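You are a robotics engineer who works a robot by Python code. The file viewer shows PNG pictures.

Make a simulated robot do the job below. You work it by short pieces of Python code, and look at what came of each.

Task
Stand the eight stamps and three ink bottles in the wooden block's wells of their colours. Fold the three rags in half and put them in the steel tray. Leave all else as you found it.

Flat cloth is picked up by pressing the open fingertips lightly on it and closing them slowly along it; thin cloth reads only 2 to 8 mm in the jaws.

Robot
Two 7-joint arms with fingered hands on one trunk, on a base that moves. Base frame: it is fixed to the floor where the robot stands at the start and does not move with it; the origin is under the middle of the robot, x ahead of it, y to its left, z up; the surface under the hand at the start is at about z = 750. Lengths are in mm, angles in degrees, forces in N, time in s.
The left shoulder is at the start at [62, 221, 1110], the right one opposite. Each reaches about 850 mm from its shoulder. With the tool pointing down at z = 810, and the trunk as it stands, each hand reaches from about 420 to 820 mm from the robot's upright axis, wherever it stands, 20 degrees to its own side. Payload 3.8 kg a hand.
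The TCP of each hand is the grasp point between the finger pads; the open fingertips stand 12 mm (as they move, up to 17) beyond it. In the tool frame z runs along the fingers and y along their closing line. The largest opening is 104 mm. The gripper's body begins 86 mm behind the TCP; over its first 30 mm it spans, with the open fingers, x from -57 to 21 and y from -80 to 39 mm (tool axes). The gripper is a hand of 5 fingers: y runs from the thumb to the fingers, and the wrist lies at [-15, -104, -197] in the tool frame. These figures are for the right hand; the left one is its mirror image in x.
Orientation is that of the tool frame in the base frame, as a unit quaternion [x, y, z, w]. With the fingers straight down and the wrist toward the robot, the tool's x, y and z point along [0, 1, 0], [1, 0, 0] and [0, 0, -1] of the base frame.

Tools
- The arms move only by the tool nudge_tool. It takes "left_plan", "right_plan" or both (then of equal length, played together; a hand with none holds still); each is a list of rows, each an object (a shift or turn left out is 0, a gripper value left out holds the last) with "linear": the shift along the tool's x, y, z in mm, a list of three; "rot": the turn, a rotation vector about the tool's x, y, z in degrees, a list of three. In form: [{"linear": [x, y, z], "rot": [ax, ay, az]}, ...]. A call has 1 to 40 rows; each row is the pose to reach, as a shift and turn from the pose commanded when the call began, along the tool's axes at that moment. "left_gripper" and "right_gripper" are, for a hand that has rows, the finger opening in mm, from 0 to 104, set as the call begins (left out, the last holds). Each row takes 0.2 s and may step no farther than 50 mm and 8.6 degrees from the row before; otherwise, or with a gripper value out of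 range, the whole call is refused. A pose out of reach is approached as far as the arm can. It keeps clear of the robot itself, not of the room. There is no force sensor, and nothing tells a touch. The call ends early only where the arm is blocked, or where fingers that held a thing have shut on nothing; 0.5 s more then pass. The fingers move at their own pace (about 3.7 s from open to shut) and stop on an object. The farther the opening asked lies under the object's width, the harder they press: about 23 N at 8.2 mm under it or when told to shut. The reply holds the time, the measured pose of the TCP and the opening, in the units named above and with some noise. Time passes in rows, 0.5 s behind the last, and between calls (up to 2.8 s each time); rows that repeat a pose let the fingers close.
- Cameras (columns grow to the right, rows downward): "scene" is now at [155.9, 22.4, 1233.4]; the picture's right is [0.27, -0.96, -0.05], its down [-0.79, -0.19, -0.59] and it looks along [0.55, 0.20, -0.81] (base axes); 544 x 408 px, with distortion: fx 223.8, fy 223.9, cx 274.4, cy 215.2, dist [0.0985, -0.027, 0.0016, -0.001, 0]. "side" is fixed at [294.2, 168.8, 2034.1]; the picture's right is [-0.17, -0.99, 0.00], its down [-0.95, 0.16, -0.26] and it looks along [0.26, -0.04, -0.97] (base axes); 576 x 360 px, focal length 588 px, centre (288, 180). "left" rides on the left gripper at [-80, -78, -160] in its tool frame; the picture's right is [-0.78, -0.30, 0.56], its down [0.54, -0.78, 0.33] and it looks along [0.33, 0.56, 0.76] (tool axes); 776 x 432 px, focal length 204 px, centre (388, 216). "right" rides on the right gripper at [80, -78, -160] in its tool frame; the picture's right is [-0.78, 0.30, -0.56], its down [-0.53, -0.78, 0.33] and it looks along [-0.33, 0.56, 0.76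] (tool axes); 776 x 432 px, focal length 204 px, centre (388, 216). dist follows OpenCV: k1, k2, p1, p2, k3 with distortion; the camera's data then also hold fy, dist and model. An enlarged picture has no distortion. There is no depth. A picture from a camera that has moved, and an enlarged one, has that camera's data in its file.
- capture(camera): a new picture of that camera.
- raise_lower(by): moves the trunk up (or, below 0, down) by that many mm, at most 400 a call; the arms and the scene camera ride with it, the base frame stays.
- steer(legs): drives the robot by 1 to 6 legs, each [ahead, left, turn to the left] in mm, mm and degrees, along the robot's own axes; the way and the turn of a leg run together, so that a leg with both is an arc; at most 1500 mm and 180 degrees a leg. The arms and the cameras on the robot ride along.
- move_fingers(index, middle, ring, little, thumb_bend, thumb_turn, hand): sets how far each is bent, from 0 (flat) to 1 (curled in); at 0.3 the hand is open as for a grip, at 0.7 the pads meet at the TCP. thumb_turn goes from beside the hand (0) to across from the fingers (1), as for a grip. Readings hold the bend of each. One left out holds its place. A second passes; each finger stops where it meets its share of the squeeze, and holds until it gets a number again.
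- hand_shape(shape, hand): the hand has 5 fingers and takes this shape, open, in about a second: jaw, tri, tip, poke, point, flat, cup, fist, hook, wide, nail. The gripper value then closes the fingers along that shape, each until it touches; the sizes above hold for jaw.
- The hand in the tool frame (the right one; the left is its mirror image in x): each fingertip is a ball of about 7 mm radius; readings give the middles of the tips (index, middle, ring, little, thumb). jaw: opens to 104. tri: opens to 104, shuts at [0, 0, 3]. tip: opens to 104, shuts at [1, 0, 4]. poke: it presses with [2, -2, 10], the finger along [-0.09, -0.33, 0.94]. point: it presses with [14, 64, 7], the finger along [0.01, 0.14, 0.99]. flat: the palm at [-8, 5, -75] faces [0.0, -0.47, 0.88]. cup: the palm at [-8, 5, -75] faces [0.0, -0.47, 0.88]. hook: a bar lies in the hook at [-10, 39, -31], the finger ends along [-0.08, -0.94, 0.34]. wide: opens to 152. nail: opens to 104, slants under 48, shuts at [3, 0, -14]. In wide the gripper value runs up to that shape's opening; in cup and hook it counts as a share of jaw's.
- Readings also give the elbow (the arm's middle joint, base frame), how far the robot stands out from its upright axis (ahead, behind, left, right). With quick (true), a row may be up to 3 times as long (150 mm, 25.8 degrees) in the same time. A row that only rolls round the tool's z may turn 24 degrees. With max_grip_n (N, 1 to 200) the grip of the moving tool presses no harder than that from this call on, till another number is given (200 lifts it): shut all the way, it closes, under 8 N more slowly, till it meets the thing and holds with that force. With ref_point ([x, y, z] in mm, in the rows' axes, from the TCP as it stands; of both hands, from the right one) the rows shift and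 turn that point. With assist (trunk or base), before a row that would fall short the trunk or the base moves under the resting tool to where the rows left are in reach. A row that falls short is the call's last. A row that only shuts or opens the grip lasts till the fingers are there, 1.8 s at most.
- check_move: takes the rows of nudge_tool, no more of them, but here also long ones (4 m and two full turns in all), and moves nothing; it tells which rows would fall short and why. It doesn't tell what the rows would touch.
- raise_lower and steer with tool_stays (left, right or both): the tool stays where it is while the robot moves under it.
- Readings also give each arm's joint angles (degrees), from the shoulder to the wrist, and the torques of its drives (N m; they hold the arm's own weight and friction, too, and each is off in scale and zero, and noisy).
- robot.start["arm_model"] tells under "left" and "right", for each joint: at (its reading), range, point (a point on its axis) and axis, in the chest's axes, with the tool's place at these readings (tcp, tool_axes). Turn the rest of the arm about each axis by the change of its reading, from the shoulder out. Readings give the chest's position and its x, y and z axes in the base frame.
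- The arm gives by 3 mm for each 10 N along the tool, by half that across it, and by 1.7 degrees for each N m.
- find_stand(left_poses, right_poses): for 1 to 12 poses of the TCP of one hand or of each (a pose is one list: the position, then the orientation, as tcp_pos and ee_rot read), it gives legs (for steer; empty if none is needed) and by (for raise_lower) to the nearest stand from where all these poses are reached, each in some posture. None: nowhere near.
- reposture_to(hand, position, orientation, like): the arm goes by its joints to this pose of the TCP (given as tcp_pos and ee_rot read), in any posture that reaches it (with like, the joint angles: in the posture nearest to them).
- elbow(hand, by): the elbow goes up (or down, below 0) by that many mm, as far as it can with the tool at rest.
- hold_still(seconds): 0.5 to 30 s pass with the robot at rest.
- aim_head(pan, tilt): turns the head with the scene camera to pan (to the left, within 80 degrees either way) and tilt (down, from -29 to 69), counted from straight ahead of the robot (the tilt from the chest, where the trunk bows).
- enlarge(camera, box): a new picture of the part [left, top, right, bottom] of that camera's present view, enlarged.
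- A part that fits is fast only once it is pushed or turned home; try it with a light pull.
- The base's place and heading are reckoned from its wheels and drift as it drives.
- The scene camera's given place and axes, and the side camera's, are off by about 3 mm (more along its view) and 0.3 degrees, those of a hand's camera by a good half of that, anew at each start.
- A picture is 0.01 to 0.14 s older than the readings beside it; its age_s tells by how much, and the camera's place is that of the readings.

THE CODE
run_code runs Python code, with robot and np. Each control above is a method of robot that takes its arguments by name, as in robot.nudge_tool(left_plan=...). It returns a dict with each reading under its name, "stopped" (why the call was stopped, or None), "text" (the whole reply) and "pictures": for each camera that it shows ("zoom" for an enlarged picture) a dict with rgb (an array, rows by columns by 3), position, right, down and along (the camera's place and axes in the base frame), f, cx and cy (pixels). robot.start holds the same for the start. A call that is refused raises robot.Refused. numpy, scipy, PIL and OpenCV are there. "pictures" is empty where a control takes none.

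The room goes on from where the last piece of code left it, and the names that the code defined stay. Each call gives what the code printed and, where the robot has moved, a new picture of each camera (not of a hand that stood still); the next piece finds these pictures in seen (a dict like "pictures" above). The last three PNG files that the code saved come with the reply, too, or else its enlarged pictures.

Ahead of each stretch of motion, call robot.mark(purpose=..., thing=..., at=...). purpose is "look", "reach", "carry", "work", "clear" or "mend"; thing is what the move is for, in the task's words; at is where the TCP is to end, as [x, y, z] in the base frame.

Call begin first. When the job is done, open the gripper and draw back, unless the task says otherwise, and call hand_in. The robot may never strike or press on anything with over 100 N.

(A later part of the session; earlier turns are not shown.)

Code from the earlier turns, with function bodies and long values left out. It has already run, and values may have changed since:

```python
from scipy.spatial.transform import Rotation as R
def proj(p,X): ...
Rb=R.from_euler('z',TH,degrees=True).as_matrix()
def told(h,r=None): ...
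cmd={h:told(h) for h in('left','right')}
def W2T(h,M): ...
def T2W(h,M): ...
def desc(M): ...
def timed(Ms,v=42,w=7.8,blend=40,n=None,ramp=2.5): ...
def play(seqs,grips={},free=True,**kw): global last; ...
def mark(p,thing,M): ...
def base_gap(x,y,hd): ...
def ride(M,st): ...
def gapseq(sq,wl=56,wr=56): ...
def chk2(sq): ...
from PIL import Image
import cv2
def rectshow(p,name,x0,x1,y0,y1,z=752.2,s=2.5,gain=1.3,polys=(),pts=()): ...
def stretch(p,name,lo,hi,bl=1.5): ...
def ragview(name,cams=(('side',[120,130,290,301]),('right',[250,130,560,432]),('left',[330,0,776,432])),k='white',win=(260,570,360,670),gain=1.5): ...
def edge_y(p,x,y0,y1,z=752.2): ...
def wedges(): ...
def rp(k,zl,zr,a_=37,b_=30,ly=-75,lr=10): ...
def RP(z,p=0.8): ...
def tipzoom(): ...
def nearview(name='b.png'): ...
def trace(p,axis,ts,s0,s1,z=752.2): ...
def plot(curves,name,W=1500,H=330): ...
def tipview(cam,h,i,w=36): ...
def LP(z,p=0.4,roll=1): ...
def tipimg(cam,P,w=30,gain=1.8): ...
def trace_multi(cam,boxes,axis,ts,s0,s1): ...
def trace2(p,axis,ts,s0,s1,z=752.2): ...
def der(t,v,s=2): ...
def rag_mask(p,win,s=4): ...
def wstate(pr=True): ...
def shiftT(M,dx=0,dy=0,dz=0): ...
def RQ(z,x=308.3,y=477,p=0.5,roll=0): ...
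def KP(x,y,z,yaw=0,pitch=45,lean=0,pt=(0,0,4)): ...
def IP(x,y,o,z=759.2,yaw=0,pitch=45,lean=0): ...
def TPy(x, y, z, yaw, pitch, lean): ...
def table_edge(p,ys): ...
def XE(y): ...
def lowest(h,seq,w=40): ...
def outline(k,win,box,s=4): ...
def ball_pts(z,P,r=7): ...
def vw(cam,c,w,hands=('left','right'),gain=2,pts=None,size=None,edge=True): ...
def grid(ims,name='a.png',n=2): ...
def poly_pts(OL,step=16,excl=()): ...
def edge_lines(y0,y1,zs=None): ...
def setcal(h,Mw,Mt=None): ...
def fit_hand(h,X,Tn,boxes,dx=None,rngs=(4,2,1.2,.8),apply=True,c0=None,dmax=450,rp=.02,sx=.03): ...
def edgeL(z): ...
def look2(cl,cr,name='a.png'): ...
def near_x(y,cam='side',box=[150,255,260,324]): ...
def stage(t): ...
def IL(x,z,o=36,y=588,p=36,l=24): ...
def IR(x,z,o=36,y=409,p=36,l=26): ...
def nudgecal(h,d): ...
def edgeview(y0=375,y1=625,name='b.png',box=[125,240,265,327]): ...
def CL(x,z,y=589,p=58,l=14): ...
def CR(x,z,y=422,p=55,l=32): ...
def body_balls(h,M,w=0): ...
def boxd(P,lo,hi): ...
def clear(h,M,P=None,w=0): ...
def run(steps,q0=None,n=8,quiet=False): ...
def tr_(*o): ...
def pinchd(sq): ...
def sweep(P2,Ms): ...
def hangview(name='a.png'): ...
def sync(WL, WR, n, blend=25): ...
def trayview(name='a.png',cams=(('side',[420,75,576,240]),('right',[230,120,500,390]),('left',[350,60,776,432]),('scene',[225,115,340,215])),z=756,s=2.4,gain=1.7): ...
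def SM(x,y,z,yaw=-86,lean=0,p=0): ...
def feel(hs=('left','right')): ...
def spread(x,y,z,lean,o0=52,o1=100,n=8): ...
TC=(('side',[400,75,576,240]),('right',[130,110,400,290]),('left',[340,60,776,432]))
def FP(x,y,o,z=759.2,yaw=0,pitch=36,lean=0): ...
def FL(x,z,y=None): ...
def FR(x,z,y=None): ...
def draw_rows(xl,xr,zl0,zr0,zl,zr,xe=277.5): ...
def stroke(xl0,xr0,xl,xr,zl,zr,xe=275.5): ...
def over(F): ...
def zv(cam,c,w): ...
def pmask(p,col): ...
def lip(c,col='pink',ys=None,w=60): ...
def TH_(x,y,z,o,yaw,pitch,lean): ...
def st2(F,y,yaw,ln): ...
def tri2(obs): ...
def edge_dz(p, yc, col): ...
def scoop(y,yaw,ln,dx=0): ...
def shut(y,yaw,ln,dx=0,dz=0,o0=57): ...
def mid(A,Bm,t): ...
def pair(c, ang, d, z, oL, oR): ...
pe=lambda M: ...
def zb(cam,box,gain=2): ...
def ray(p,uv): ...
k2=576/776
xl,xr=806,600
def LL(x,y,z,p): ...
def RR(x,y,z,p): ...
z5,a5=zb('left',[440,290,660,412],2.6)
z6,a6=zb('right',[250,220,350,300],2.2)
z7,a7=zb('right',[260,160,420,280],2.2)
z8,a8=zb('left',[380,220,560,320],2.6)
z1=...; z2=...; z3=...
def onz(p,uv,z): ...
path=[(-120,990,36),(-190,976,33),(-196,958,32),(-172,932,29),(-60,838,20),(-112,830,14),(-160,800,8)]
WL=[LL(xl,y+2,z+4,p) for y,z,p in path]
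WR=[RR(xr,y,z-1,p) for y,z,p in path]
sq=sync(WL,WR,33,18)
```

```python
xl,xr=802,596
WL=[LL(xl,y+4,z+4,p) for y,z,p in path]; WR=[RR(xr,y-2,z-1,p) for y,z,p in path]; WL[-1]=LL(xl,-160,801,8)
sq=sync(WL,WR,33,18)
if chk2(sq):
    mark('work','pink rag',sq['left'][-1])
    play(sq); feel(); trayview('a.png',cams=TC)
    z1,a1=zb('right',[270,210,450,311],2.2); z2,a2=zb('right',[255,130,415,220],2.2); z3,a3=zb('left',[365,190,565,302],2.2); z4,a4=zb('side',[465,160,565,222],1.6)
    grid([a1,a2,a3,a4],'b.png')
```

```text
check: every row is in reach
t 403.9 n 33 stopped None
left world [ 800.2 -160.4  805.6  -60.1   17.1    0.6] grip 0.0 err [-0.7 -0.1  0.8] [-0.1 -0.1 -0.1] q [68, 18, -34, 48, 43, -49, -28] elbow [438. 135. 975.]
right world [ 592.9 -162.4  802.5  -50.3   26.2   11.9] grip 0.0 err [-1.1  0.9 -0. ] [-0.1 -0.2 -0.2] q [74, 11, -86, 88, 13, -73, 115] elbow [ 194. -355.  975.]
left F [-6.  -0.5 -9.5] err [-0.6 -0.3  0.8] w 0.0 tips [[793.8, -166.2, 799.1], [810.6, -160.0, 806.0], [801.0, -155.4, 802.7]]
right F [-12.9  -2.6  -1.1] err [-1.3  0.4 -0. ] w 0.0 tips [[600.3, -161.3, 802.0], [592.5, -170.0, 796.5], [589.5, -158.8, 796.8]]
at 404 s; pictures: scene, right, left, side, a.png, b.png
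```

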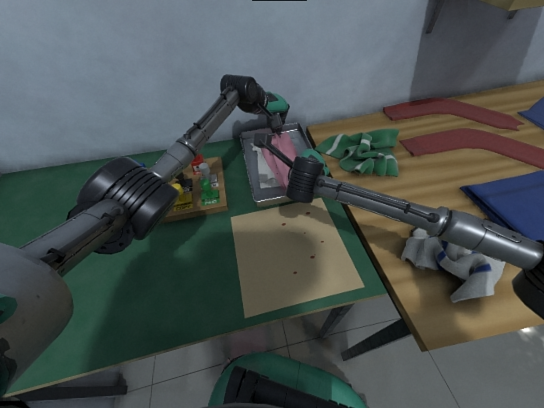

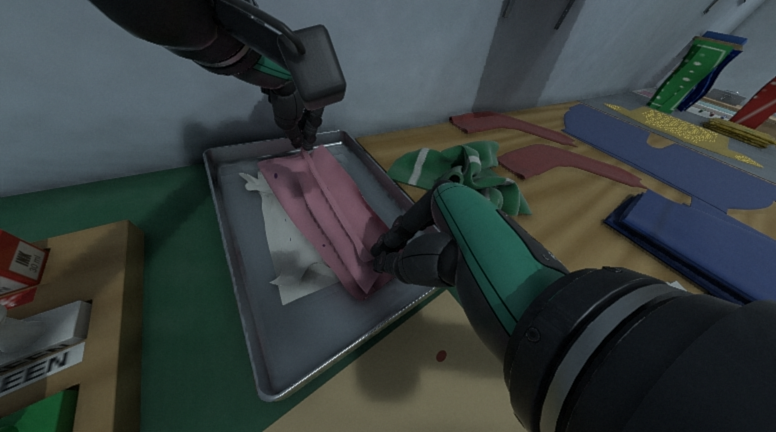

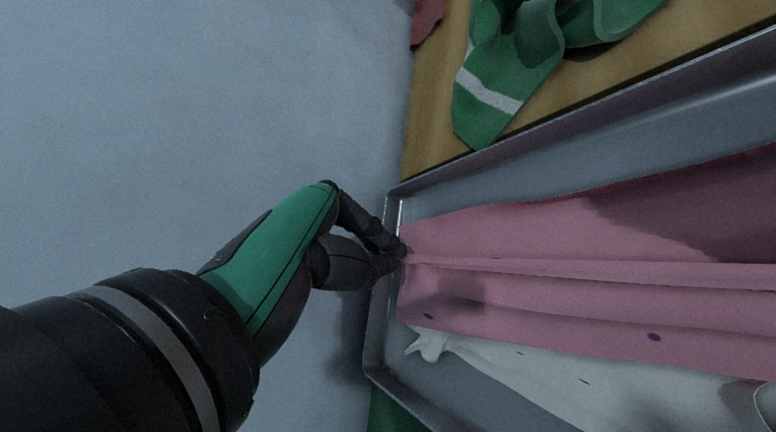

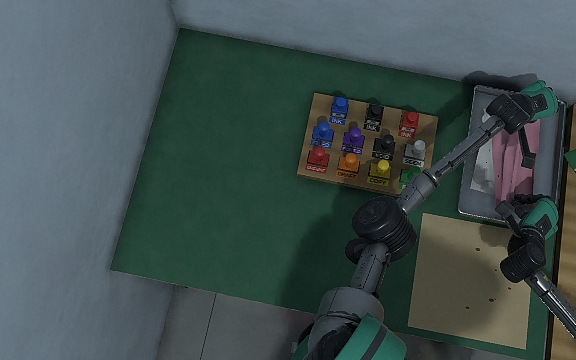

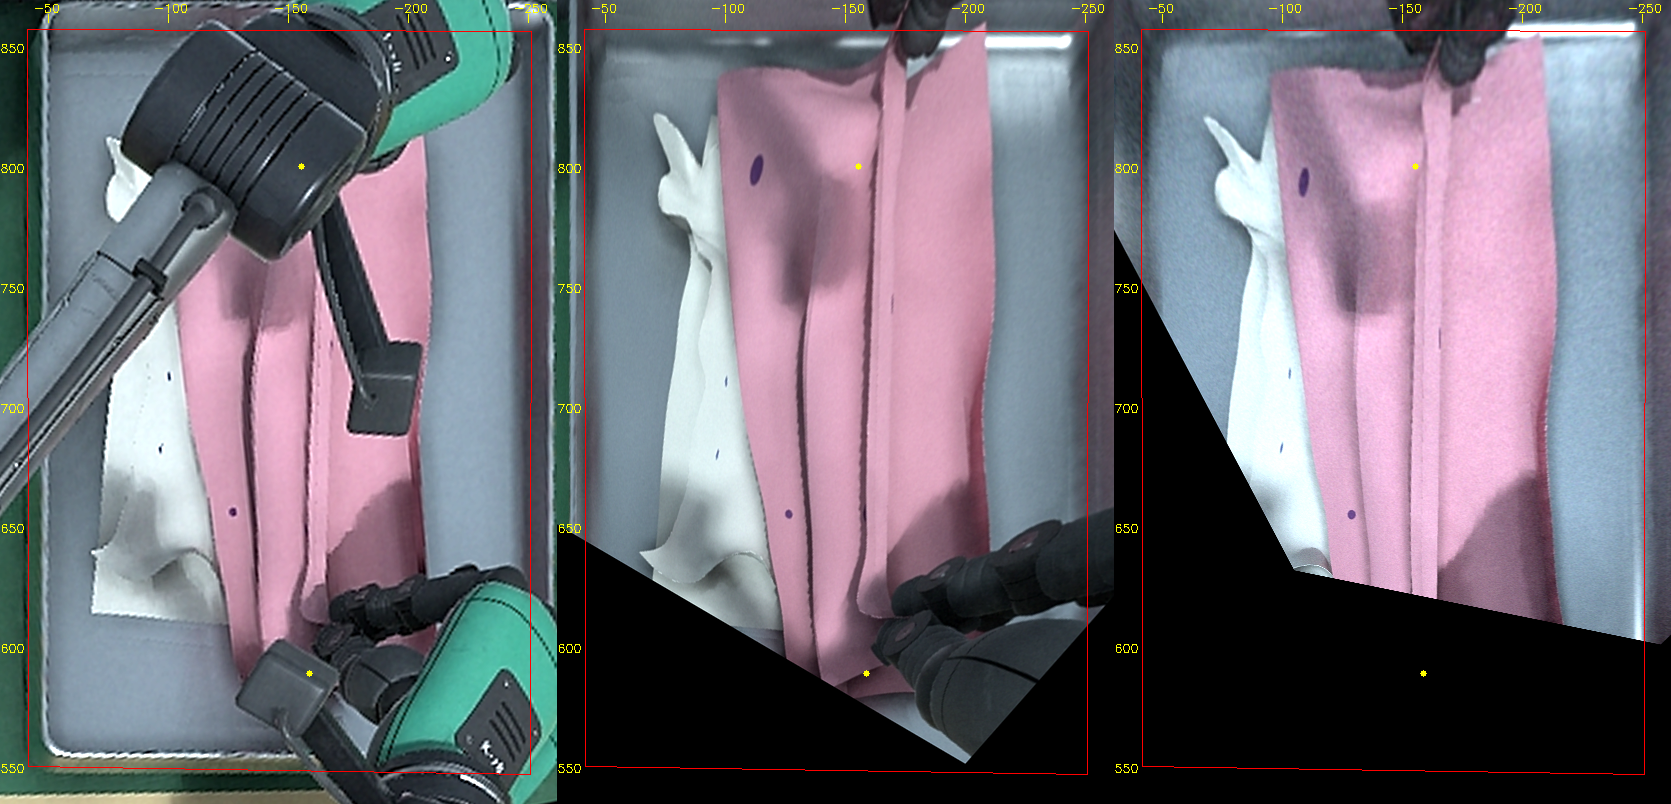

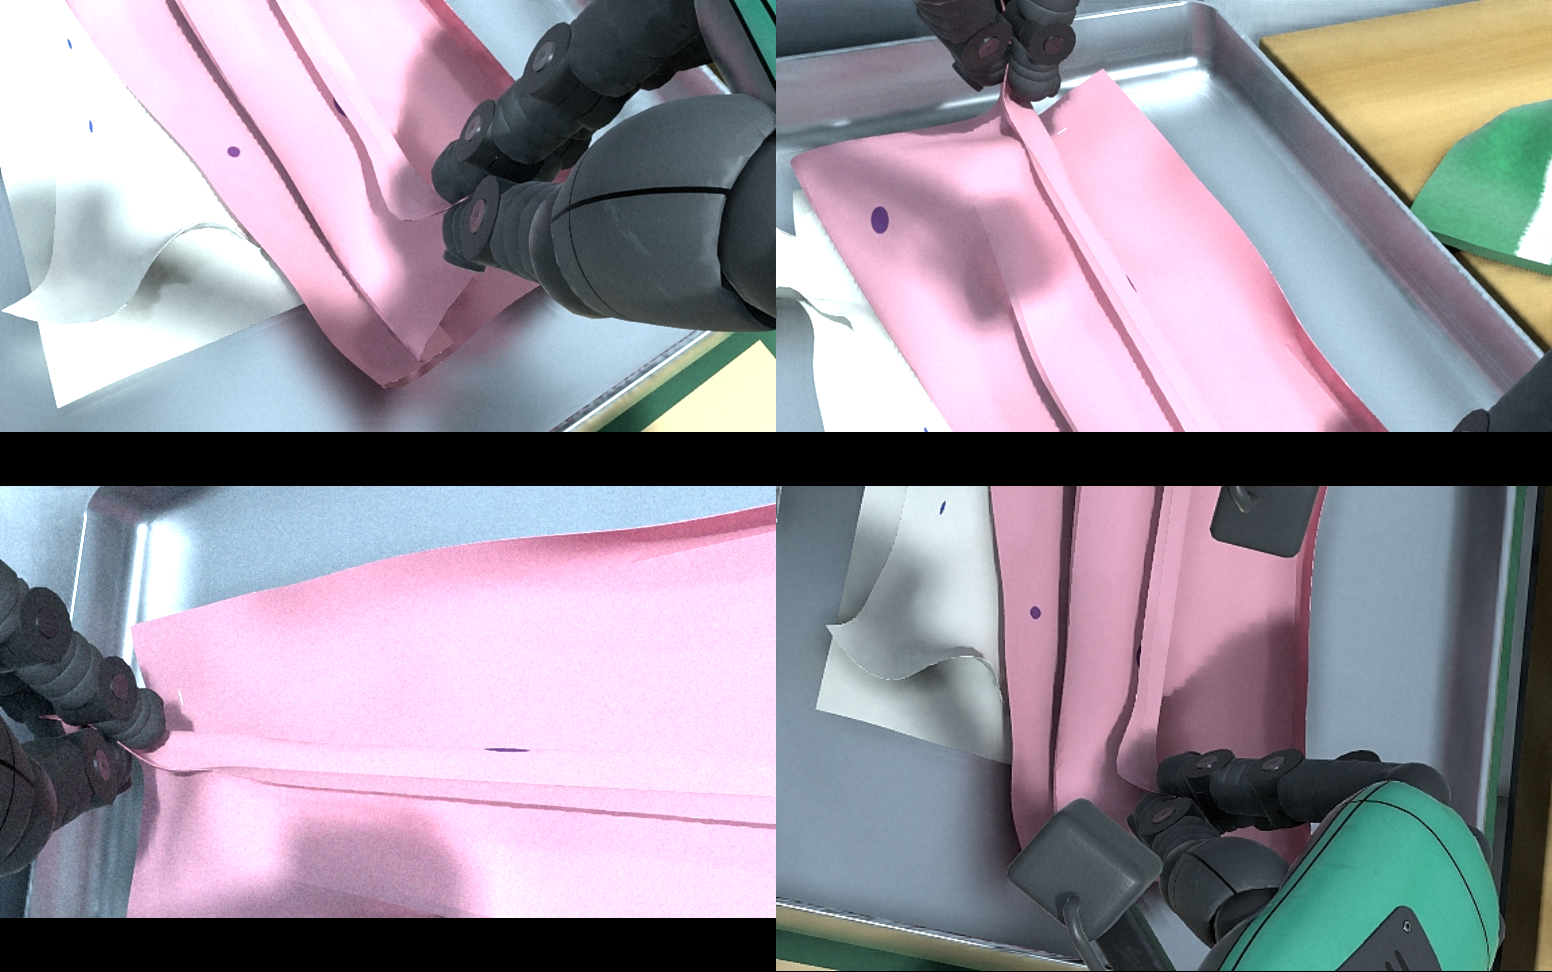

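```python
WL=[LL(802,-172,797,8),LL(803,-185,789,8)]; WR=[RR(597,-186,796,10),RR(599,-206,780,12)]
sq=sync(WL,WR,7,15); print(gapseq(sq,0,0),pinchd(sq))
for h in cmd: print(h,[clear(h,T2W(h,M)) for M in sq[h][::2]], clear(h,T2W(h,sq[h][-1]),w=26))
if chk2(sq):
    mark('work','pink rag',sq['left'][-1])
    play(sq); feel(); trayview('a.png',cams=TC)
    z1,a1=zb('right',[270,210,450,311],2.2); z2,a2=zb('right',[255,130,415,220],2.2); z3,a3=zb('left',[365,190,565,302],2.2); z4,a4=zb('scene',[235,125,335,200],1.6)
    grid([a1,a2,a3,a4],'b.png')
```

```text
58 [206, 206, 206, 205, 205, 205, 205]
left [('wallF', 19), ('wallF', 19), ('wallF', 18), ('wallF', 18)] ('wallF', 13)
right [('rimN', 14), ('rimN', 13), ('rimR', 2), ('rimR', -7)] ('rimR', -6)
check: every row is in reach
t 406.1 n 7 stopped None
left world [ 801.5 -184.8  793.8  -60.1   17.1    0.6] grip 0.0 err [-0.2  0.3  1. ] [-0.1 -0.1 -0.1] q [71, 13, -34, 39, 42, -45, -30] elbow [437. 107. 987.]
right world [ 596.2 -206.   783.6  -50.2   28.4    9.3] grip 0.0 err [-0.6  0.9  0.1] [ 0.2  0.1 -0.2] q [73, 16, -88, 87, 8, -68, 116] elbow [ 179. -373.  974.]
left F [ -2.   -0.2 -11.3] err [-0.3  0.2  1. ] w 0.0 tips [[795.0, -190.7, 787.3], [811.9, -184.5, 794.2], [802.2, -179.9, 790.9]]
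right F [-9.2 -0.6 -1.6] err [-0.9  0.6  0.1] w 0.0 tips [[603.0, -204.3, 783.1], [596.0, -213.9, 778.0], [593.0, -202.7, 777.6]]
at 406 s; pictures: scene, right, left, side, a.png, b.png
```

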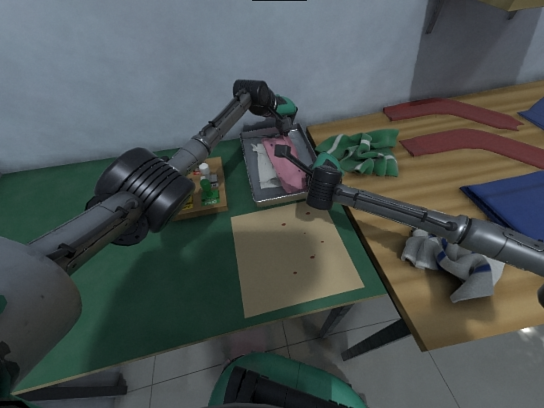

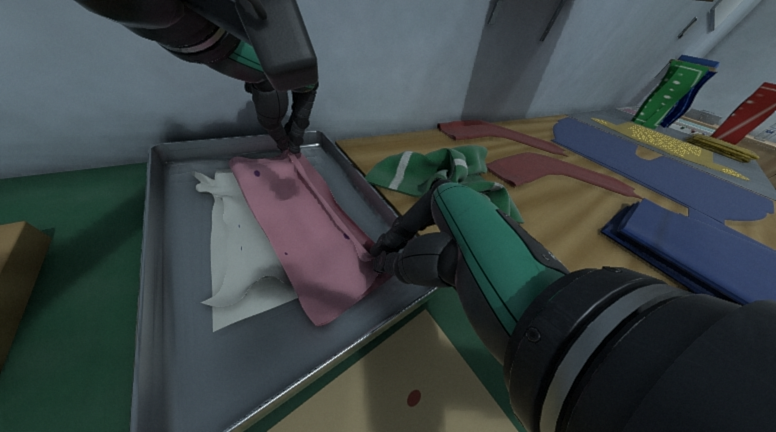

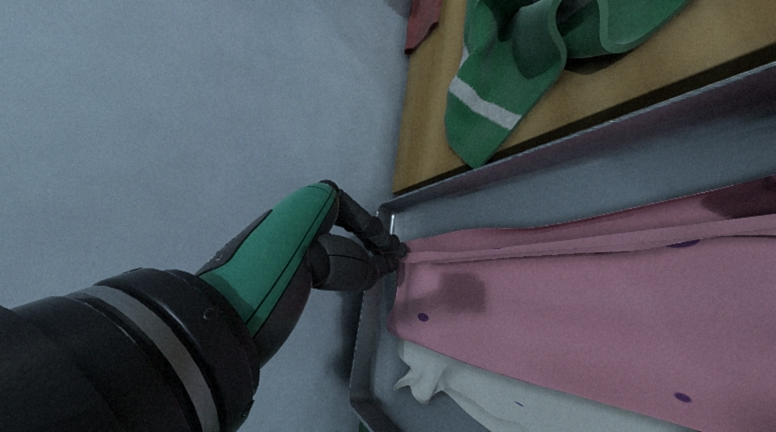

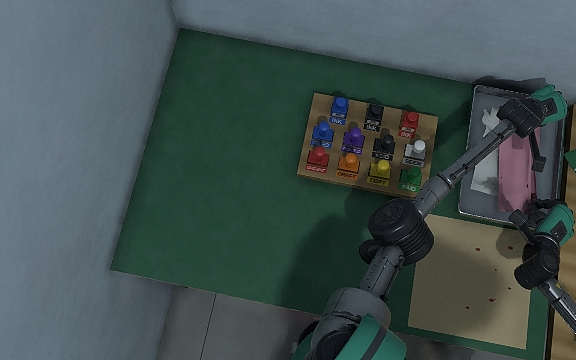

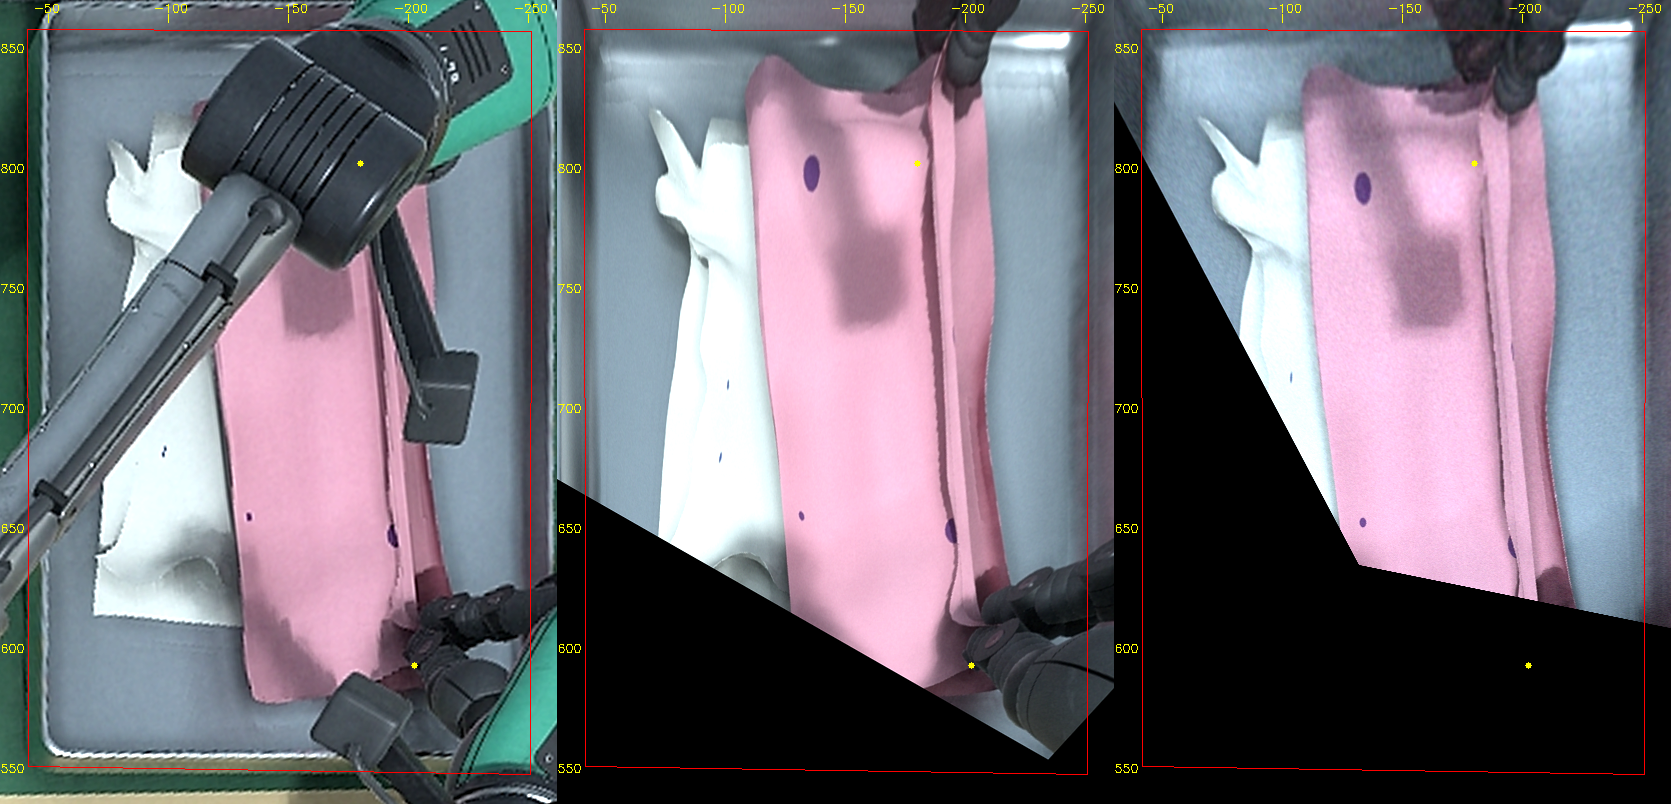

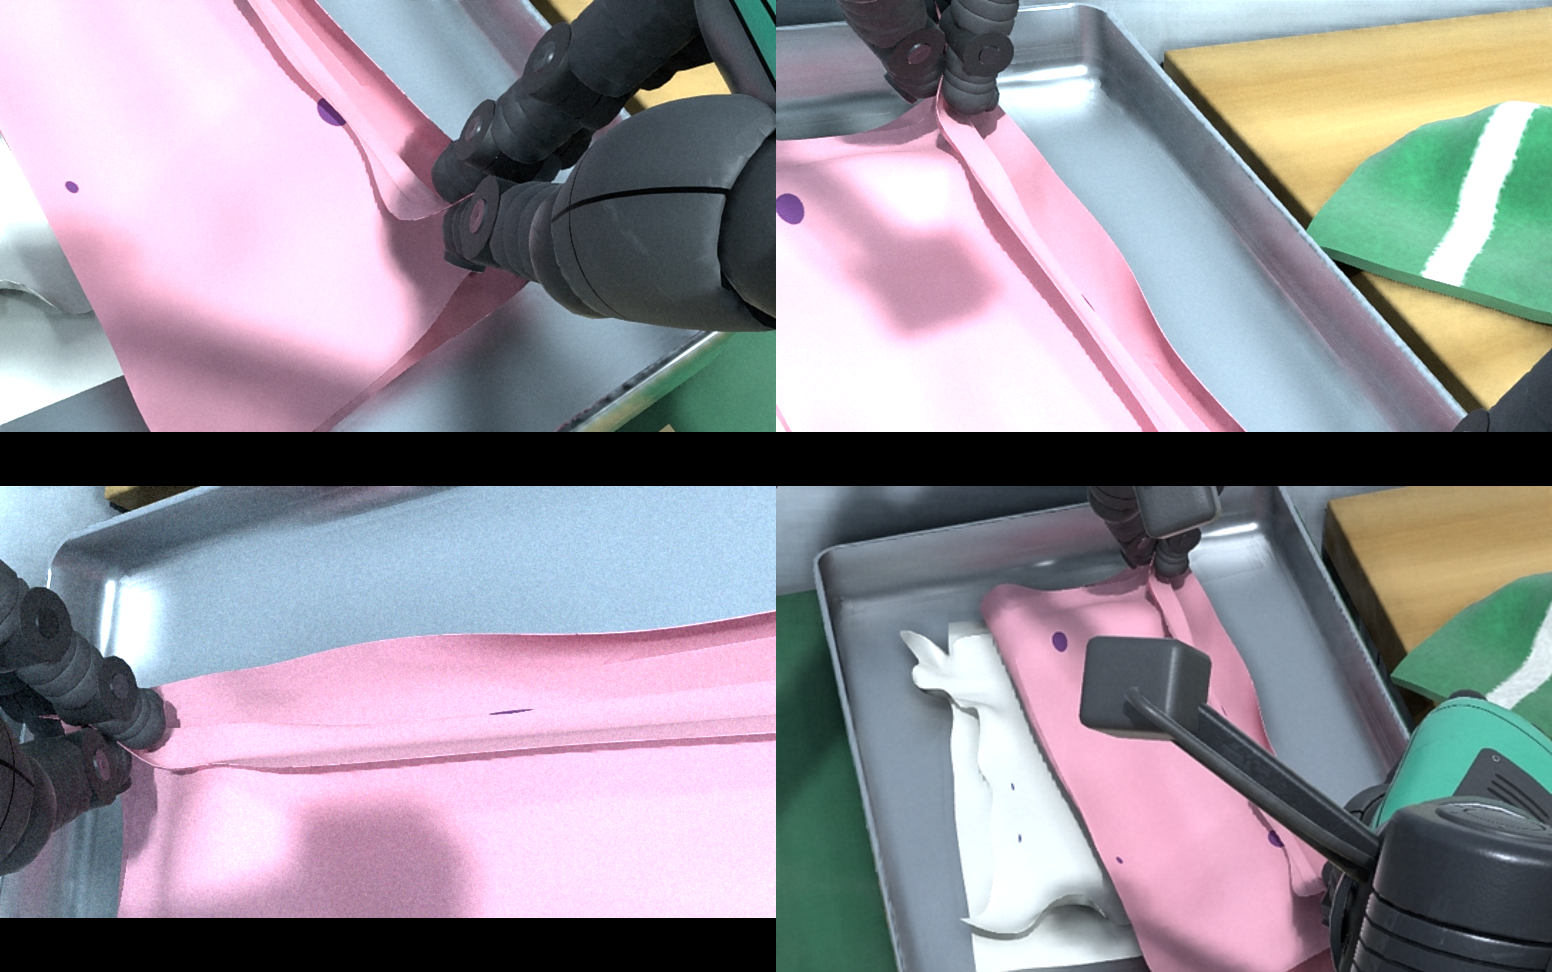

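```python
for st in [(-215,-130,0),(-230,-90,-3),(-215,-170,3)]:
    print('=====',st,base_gap(*st))
    s4=(*st,0)
    run([('hover',s4,FP(300,140,57,830,-2,40,0),FP(319,-100,57,785,0,36,5)),
         ('draw',s4,FP(300,140,57,830,-2,40,0),FP(273,-100,57,757,0,36,5)),
         ('pinch',s4,KP(266,7,755,-2,50,0),KP(266,-212,755,0,50,5)),
         ('up',s4,KP(330,3,905,-4,47,0),KP(330,-208,905,0,47,9))])
r=robot.capture(camera='right')['pictures']['right']
Image.fromarray(np.clip(r['rgb']*1.6,0,255).astype(np.uint8)).resize((1552,864)).save('a.png')
```

```text
===== (-215, -130, 0) (127, 327)
hover (-215, -130, 0, 0) gap 24
    l q [-21, 27, 6, 131, -2, -24, 28] err 0 mg 13 elb [-258, 226, 873] wr [64, 163, 894] body [-43, 356] d 312 ('block', 280)
    r q [73, 24, -108, 110, -19, -86, 110] err 0 mg 29 elb [94, -443, 973] wr [89, -132, 864] body [309, -313] d 406 ('rimN', 241)
draw (-215, -130, 0, 0) gap 48
    l q [-21, 27, 6, 131, -2, -24, 28] err 0 mg 13 elb [-258, 226, 873] wr [64, 163, 894] body [-43, 356] d 312 ('block', 280)
    r q [69, 23, -112, 111, -24, -92, 113] err 0 mg 23 elb [83, -438, 952] wr [43, -133, 836] body [298, -308] d 400 ('rimN', 285)
pinch (-215, -130, 0, 0) gap 21
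    l q [-22, -8, -7, 119, -28, 0, 18] err 0 mg 13 elb [-280, 46, 851] wr [45, 30, 804] body [-65, 176] d 367 ('rimL', 274)
    r q [73, 40, -122, 116, -44, -90, 123] err 0 mg 23 elb [56, -519, 984] wr [46, -244, 803] body [271, -389] d 379 ('rimN', 270)
up (-215, -130, 0, 0) gap 23
    l q [1, 5, -13, 133, -15, -39, 16] err 0 mg 11 elb [-170, 112, 818] wr [113, 33, 966] body [45, 242] d 305 ('stamps', 246)
    r q [92, 51, -111, 130, -21, -75, 112] err 0 mg 14 elb [54, -560, 1070] wr [115, -254, 963] body [269, -430] d 318 ('rimN', 242)
===== (-230, -90, -3) (152, 335)
hover (-230, -90, -3, 0) gap 21
    l q [-19, 23, 2, 132, -12, -28, 34] err 0 mg 12 elb [-252, 250, 862] wr [64, 163, 894] body [-40, 338] d 308 ('block', 280)
    r q [74, 28, -108, 110, -20, -80, 110] err 0 mg 34 elb [56, -439, 980] wr [89, -132, 864] body [304, -334] d 405 ('rimN', 241)
draw (-230, -90, -3, 0) gap 48
    l q [-19, 23, 2, 132, -12, -28, 34] err 0 mg 12 elb [-252, 250, 862] wr [64, 163, 894] body [-40, 338] d 308 ('block', 280)
    r q [69, 28, -112, 113, -26, -85, 112] err 0 mg 30 elb [45, -438, 960] wr [43, -133, 836] body [293, -333] d 395 ('rimN', 285)
pinch (-230, -90, -3, 0) gap 21
    l q [-21, -17, -7, 117, -44, 2, 26] err 0 mg 6 elb [-279, 46, 858] wr [45, 30, 804] body [-56, 133] d 377 ('rimL', 274)
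    r q [73, 45, -120, 115, -47, -82, 124] err 0 mg 27 elb [6, -512, 991] wr [46, -244, 803] body [258, -409] d 385 ('rimN', 270)
up (-230, -90, -3, 0) gap 23
    l q [3, 3, -17, 130, -24, -41, 21] err 0 mg 10 elb [-163, 133, 817] wr [113, 33, 966] body [56, 227] d 317 ('stamps', 246)
    r q [92, 54, -109, 127, -22, -66, 113] err 0 mg 17 elb [3, -544, 1071] wr [115, -254, 963] body [256, -441] d 332 ('rimN', 242)
===== (-215, -170, 3) (118, 320)
hover (-215, -170, 3, 0) gap 27
    l q [-18, 32, 8, 127, 10, -21, 22] err 0 mg 17 elb [-262, 206, 880] wr [64, 163, 894] body [-27, 378] d 330 ('block', 280)
    r q [73, 19, -108, 106, -16, -90, 111] err 0 mg 25 elb [114, -443, 969] wr [89, -132, 864] body [314, -290] d 421 ('rimN', 241)
draw (-215, -170, 3, 0) gap 48
    l q [-18, 32, 8, 127, 10, -21, 22] err 0 mg 17 elb [-262, 206, 880] wr [64, 163, 894] body [-27, 378] d 330 ('block', 280)
    r q [68, 17, -112, 108, -21, -95, 113] err 0 mg 20 elb [103, -436, 948] wr [43, -133, 836] body [303, -283] d 416 ('rimN', 285)
pinch (-215, -170, 3, 0) gap 21
    l q [-20, 0, -6, 118, -14, -2, 11] err 0 mg 17 elb [-281, 44, 843] wr [45, 30, 804] body [-55, 218] d 369 ('rimL', 274)
    r q [73, 35, -123, 115, -40, -96, 122] err 0 mg 19 elb [88, -521, 977] wr [46, -244, 803] body [284, -366] d 385 ('rimN', 270)
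up (-215, -170, 3, 0) gap 23
    l q [2, 8, -10, 132, -5, -38, 11] err 0 mg 12 elb [-176, 91, 819] wr [113, 33, 966] body [53, 259] d 310 ('stamps', 246)
    r q [92, 46, -111, 129, -19, -82, 112] err 0 mg 15 elb [91, -566, 1066] wr [115, -254, 963] body [285, -412] d 322 ('rimN', 242)
at 406 s; pictures: a.png
```

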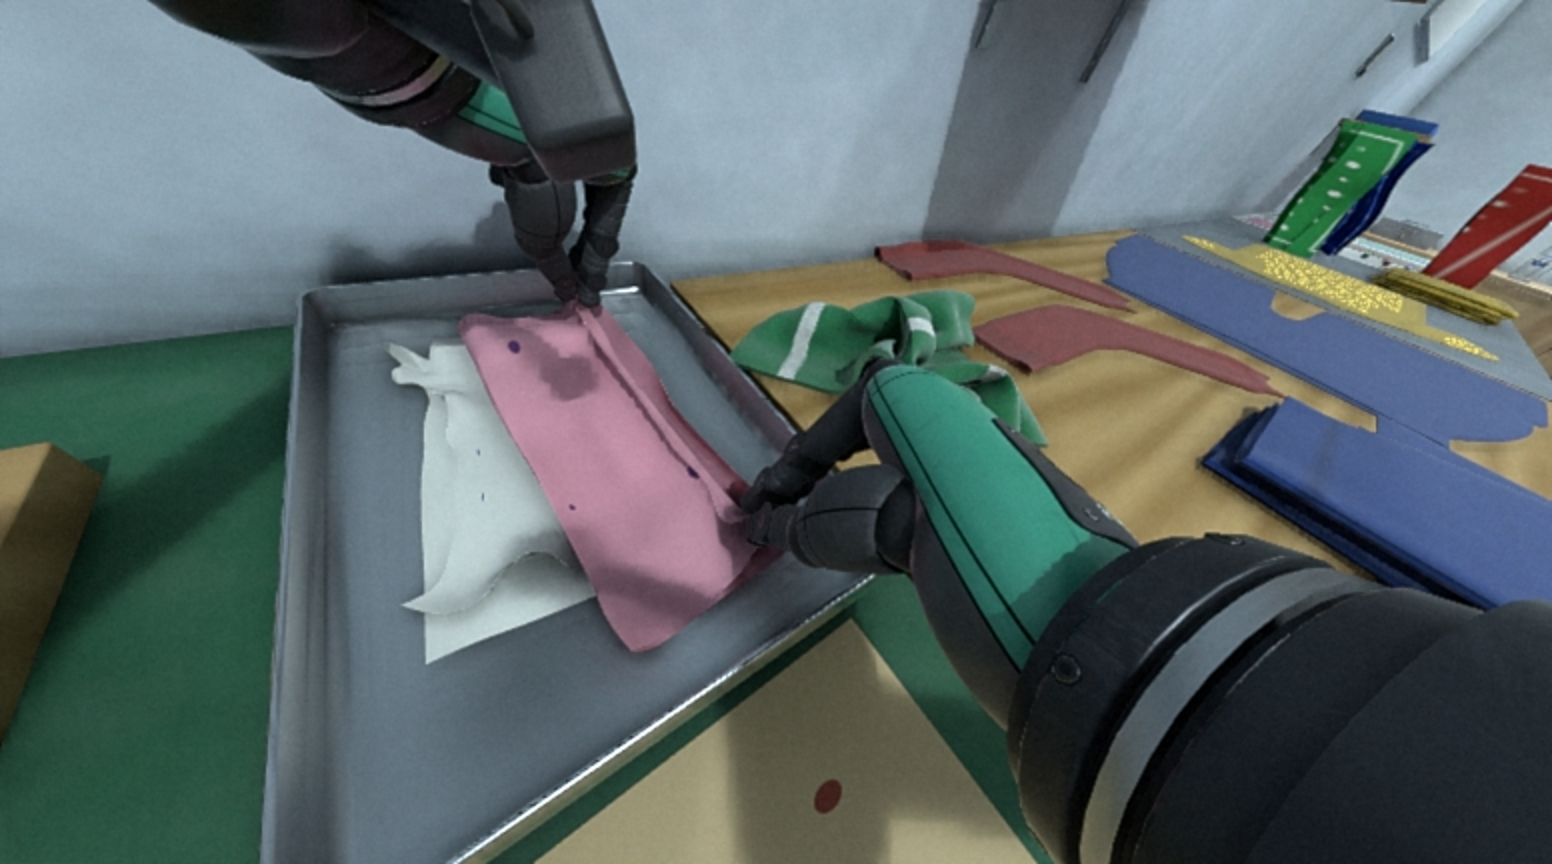

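```python
P4=(-215,-135,1)
TL_,TR_=ride(FP(345,150,57,905,-2,34,0),P4),ride(FP(350,-100,57,905,0,34,8),P4); print(desc(TL_),desc(TR_))
relL=[LL(803,y,z,8) for y,z in ((-188,789),(-193,790),(-199,794),(-202,805))]; relR=[RR(599,y,z,12) for y,z in ((-207,781),(-208,784),(-208,792),(-206,806))]
a={'left':[W2T('left',M) for M in relL],'right':[W2T('right',M) for M in relR]}
upL=[LL(795,-195,850,12),TL_]; upR=[RR(594,-204,852,16),TR_]
bl=timed([a['left'][-1]]+[W2T('left',M) for M in upL],blend=30); n=len(bl)
br=timed([a['right'][-1]]+[W2T('right',M) for M in upR],blend=30,n=n)
sq={'left':a['left']+bl,'right':a['right']+br}
print(len(sq['left']),gapseq(sq,57,57))
cl={h:[clear(h,T2W(h,M),w=min(57,5.6*(i+1))) for i,M in enumerate(sq[h])] for h in cmd}; print(cl)
print(np.round([base_gap(24+(P4[0]-24)*t,15+(P4[1]-15)*t,-27.7+(P4[2]+27.7)*t) for t in np.linspace(0,1,8)]).T)
ok=chk2(sq)
```

```text
[622.6  13.8 888.5 -30.7  28.7 -16.6] [ 506.2 -209.4  888.4  -28.7   33.5   -8.3]
14 37
{'left': [('wallF', 17), ('wallF', 16), ('wallF', 15), ('wallF', 14), ('wallF', 14), ('wallF', 20), ('wallF', 41), ('wallF', 66), ('rimL', 74), ('rimL', 68), ('stamps', 59), ('stamps', 40), ('stamps', 30), ('stamps', 28)], 'right': [('rimR', -7), ('rimR', -6), ('rimR', 3), ('rimR', 16), ('rimR', 21), ('rimR', 36), ('rimN', 55), ('rimN', 62), ('rimN', 65), ('rimN', 72), ('rimN', 81), ('rimN', 92), ('rimN', 99), ('rimN', 101)]}
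[[ 37  34  35  44  62  81 102 124]
 [ 47  84 123 162 202 244 286 325]]
check: every row is in reach
at 406 s; pictures: scene, side
```

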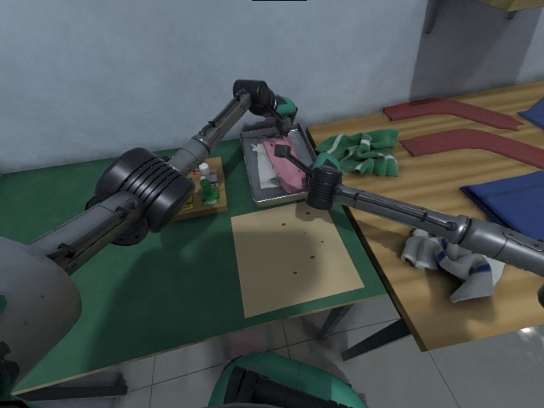

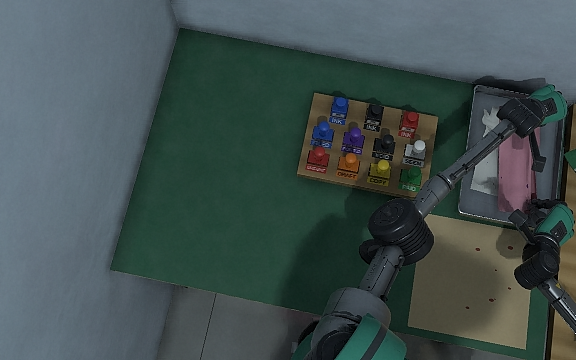

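```python
TL_,TR_=ride(FP(345,150,57,940,-2,34,0),P4),ride(FP(350,-100,57,925,0,34,8),P4)
upL=[LL(795,-195,858,12),TL_]; upR=[RR(594,-204,858,16),TR_]
bl=timed([a['left'][-1]]+[W2T('left',M) for M in upL],blend=30); n=len(bl)
br=timed([a['right'][-1]]+[W2T('right',M) for M in upR],blend=30,n=n)
sq={'left':a['left']+bl,'right':a['right']+br}
g=gapseq(sq,57,57); c=min(clear('left',T2W('left',M),w=57)[1] for M in sq['left'][6:]); print(g,c)
if g>15 and c>25:
    mark('clear','pink rag',sq['left'][-1])
    play(sq,{'left':57,'right':57})
    trayview('a.png',cams=(('side',[440,70,576,240]),('right',[150,150,450,400]),('left',[350,30,776,330]),('scene',[225,115,340,215])),z=765,s=2.0)
```

```text
35 27
t 409.9 n 15 stopped None
left world [621.7  13.5 924.2 -30.5  28.8 -16.4] grip 57.1 err [-1.   0.   0.8] [0.1 0.  0.2] q [2, 44, 8, 134, 22, -52, 28] elbow [273. 369. 900.]
right world [ 505.3 -208.7  908.8  -29.    33.6   -8.6] grip 57.1 err [-0.6  1.   0.4] [-0.2 -0.  -0.4] q [86, 29, -95, 121, 1, -86, 99] elbow [ 153. -431. 1035.]
at 410 s; pictures: scene, right, left, side, a.png
```

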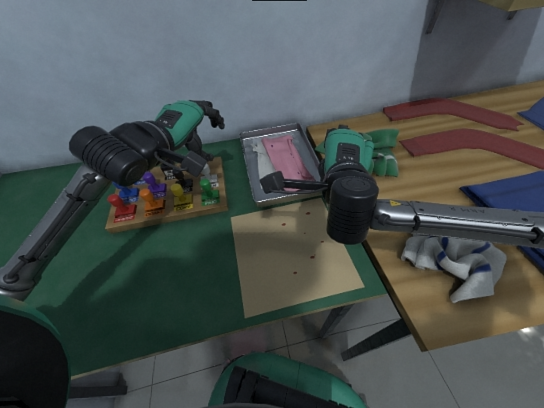

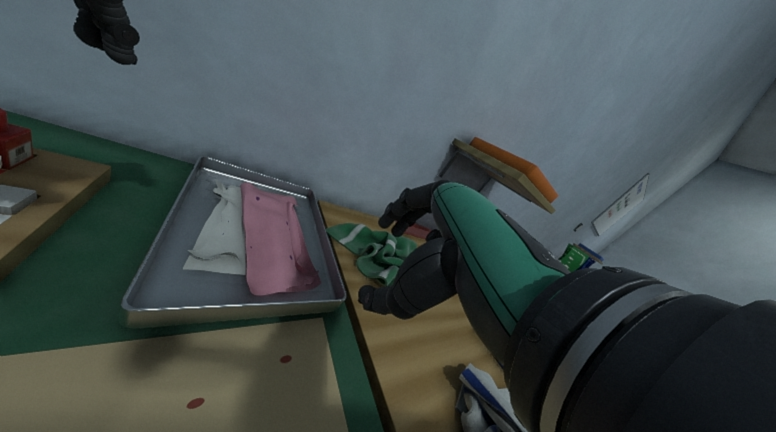

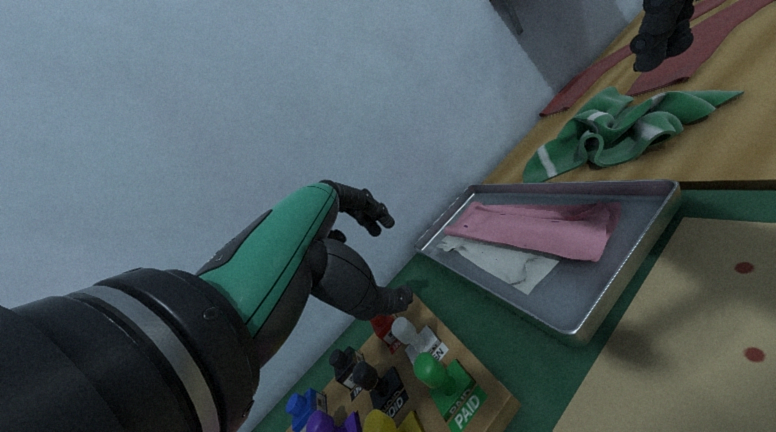

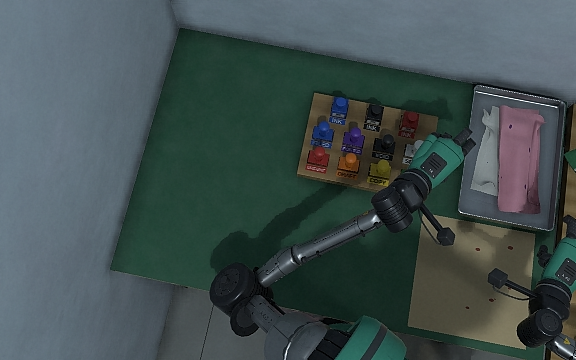

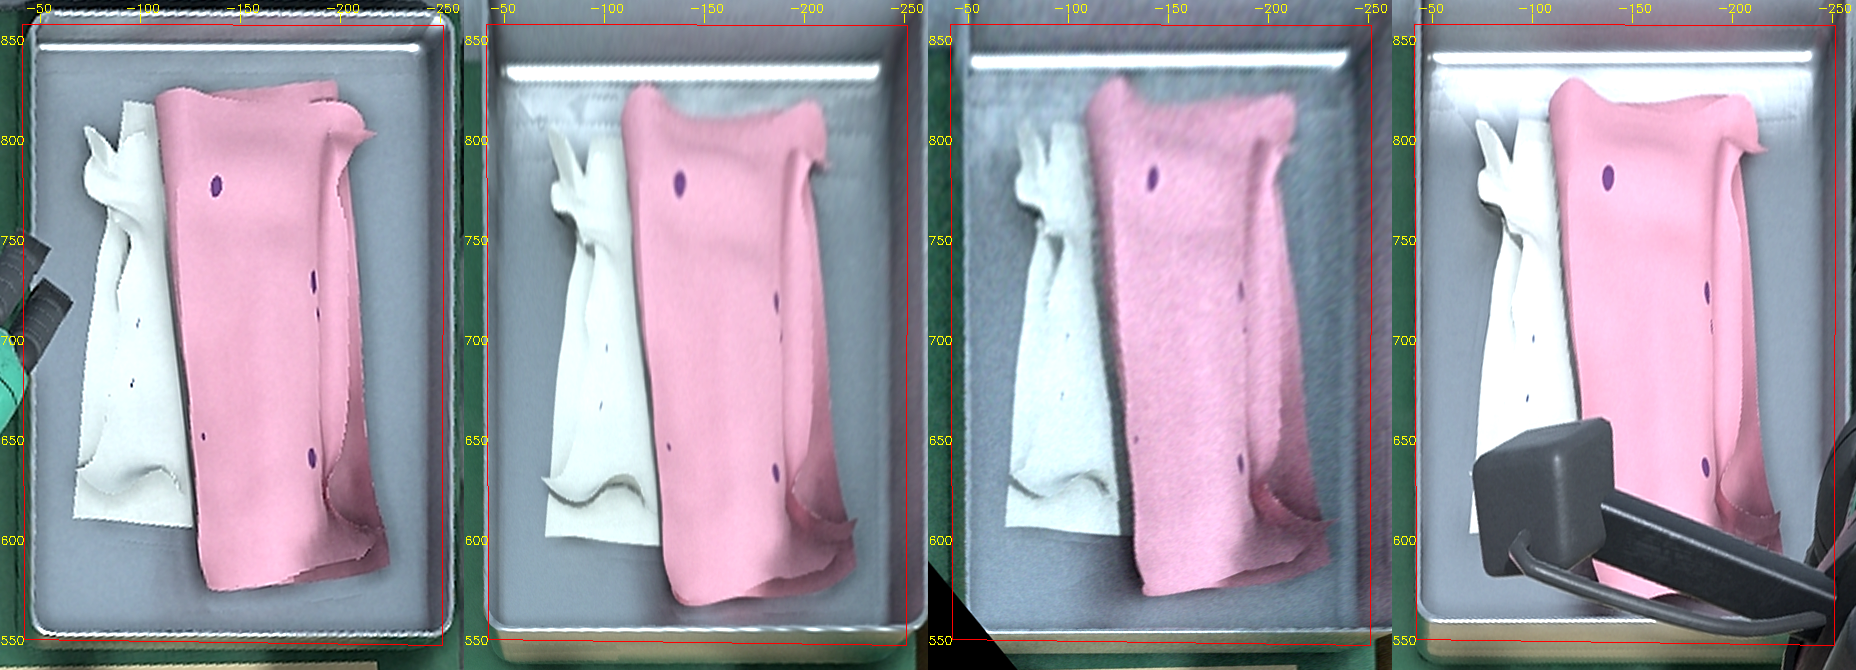

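```python
import glob,os
print(os.getcwd(),len(glob.glob('*.png')),sorted(glob.glob('*.png'))[:10])
def foot(st):
    P=np.array([(292,145),(132,305),(-132,305),(-292,145),(-292,-145),(-132,-305),(132,-305),(292,-145),(292,145)],float)
    P=P@R.from_euler('z',st[2],degrees=True).as_matrix()[:2,:2].T+st[:2]; s=np.linspace(0,1,12)[:,None]
    Q=np.concatenate([P[i]+(P[i+1]-P[i])*s for i in range(8)]); return np.c_[Q,np.zeros(len(Q))]@Rb.T
F4=foot(np.array(P4,float))
ims=[]
for src in (robot.start['pictures'],seen):
    for cam in ('left','right'):
        p=src[cam]; a=np.clip(p['rgb']*1.7,0,255).astype(np.uint8).copy(); X=F4[(F4-p['position'])@np.array(p['along'])>50]
        if len(X):
            for u,v in proj(p,X):
                if abs(u)<5000 and abs(v)<5000: cv2.circle(a,(int(u),int(v)),2,(255,0,0),-1)
        o=np.zeros((486,776,3),np.uint8); o[:432]=a; ims.append(o)
grid(ims,'a.png')
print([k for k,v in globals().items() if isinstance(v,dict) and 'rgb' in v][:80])
```

```text
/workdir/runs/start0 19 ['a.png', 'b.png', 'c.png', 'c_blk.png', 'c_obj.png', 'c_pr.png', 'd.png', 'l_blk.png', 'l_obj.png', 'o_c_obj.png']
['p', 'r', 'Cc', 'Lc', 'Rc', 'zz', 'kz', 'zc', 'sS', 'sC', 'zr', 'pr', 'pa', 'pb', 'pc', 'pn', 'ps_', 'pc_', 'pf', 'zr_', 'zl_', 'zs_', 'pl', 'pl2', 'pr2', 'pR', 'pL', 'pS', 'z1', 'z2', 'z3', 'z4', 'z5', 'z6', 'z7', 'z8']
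at 410 s; pictures: a.png
```

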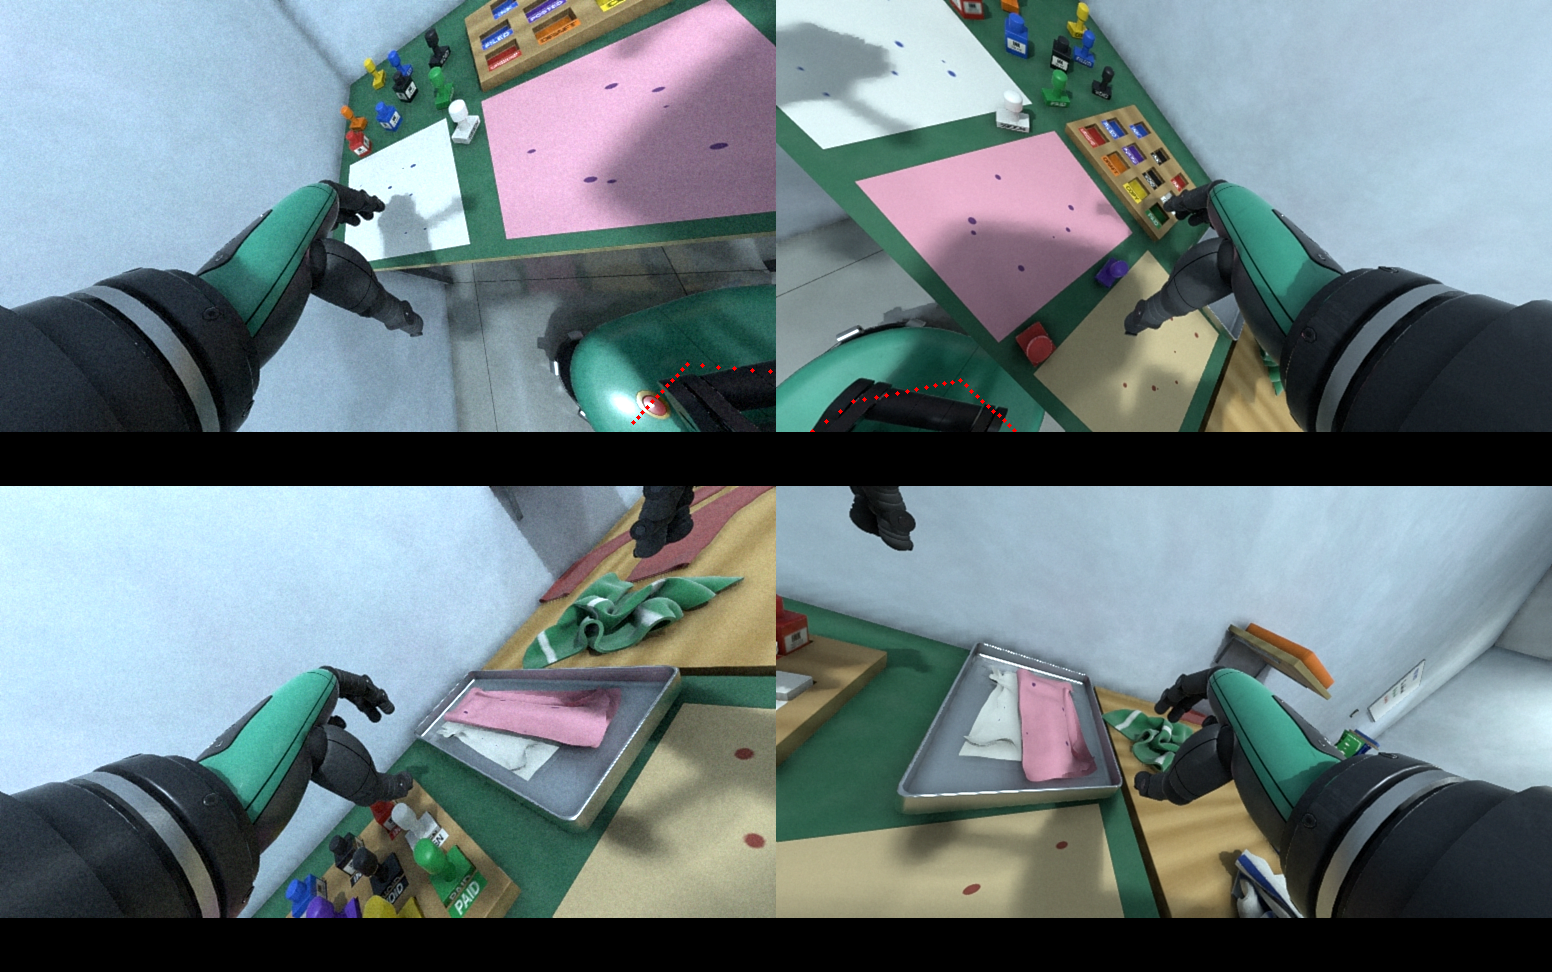

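```python
robot.mark(purpose='look',thing='floor behind the robot',at=[round(float(v),1) for v in told('right')[:3,3]])
last=robot.aim_head(pan=-80,tilt=58)
p=last['pictures']['scene']; a=cv2.resize(np.clip(p['rgb']*1.8,0,255).astype(np.uint8),None,fx=2,fy=2); X=F4[(F4-p['position'])@np.array(p['along'])>50]
for u,v in proj(p,X):
    if abs(u)<5000 and abs(v)<5000: cv2.circle(a,(int(2*u),int(2*v)),3,(255,0,0),-1)
Image.fromarray(a).save('a.png')
```

```text
Traceback (most recent call last):
  File "code206", line 3, in <module>
    p=last['pictures']['scene']; a=cv2.resize(np.clip(p['rgb']*1.8,0,255).astype(np.uint8),None,fx=2,fy=2); X=F4[(F4-p['position'])@np.array(p['along'])>50]
      ~~~~~~~~~~~~~~~~^^^^^^^^^
KeyError: 'scene'
at 412 s; pictures: scene, side
```

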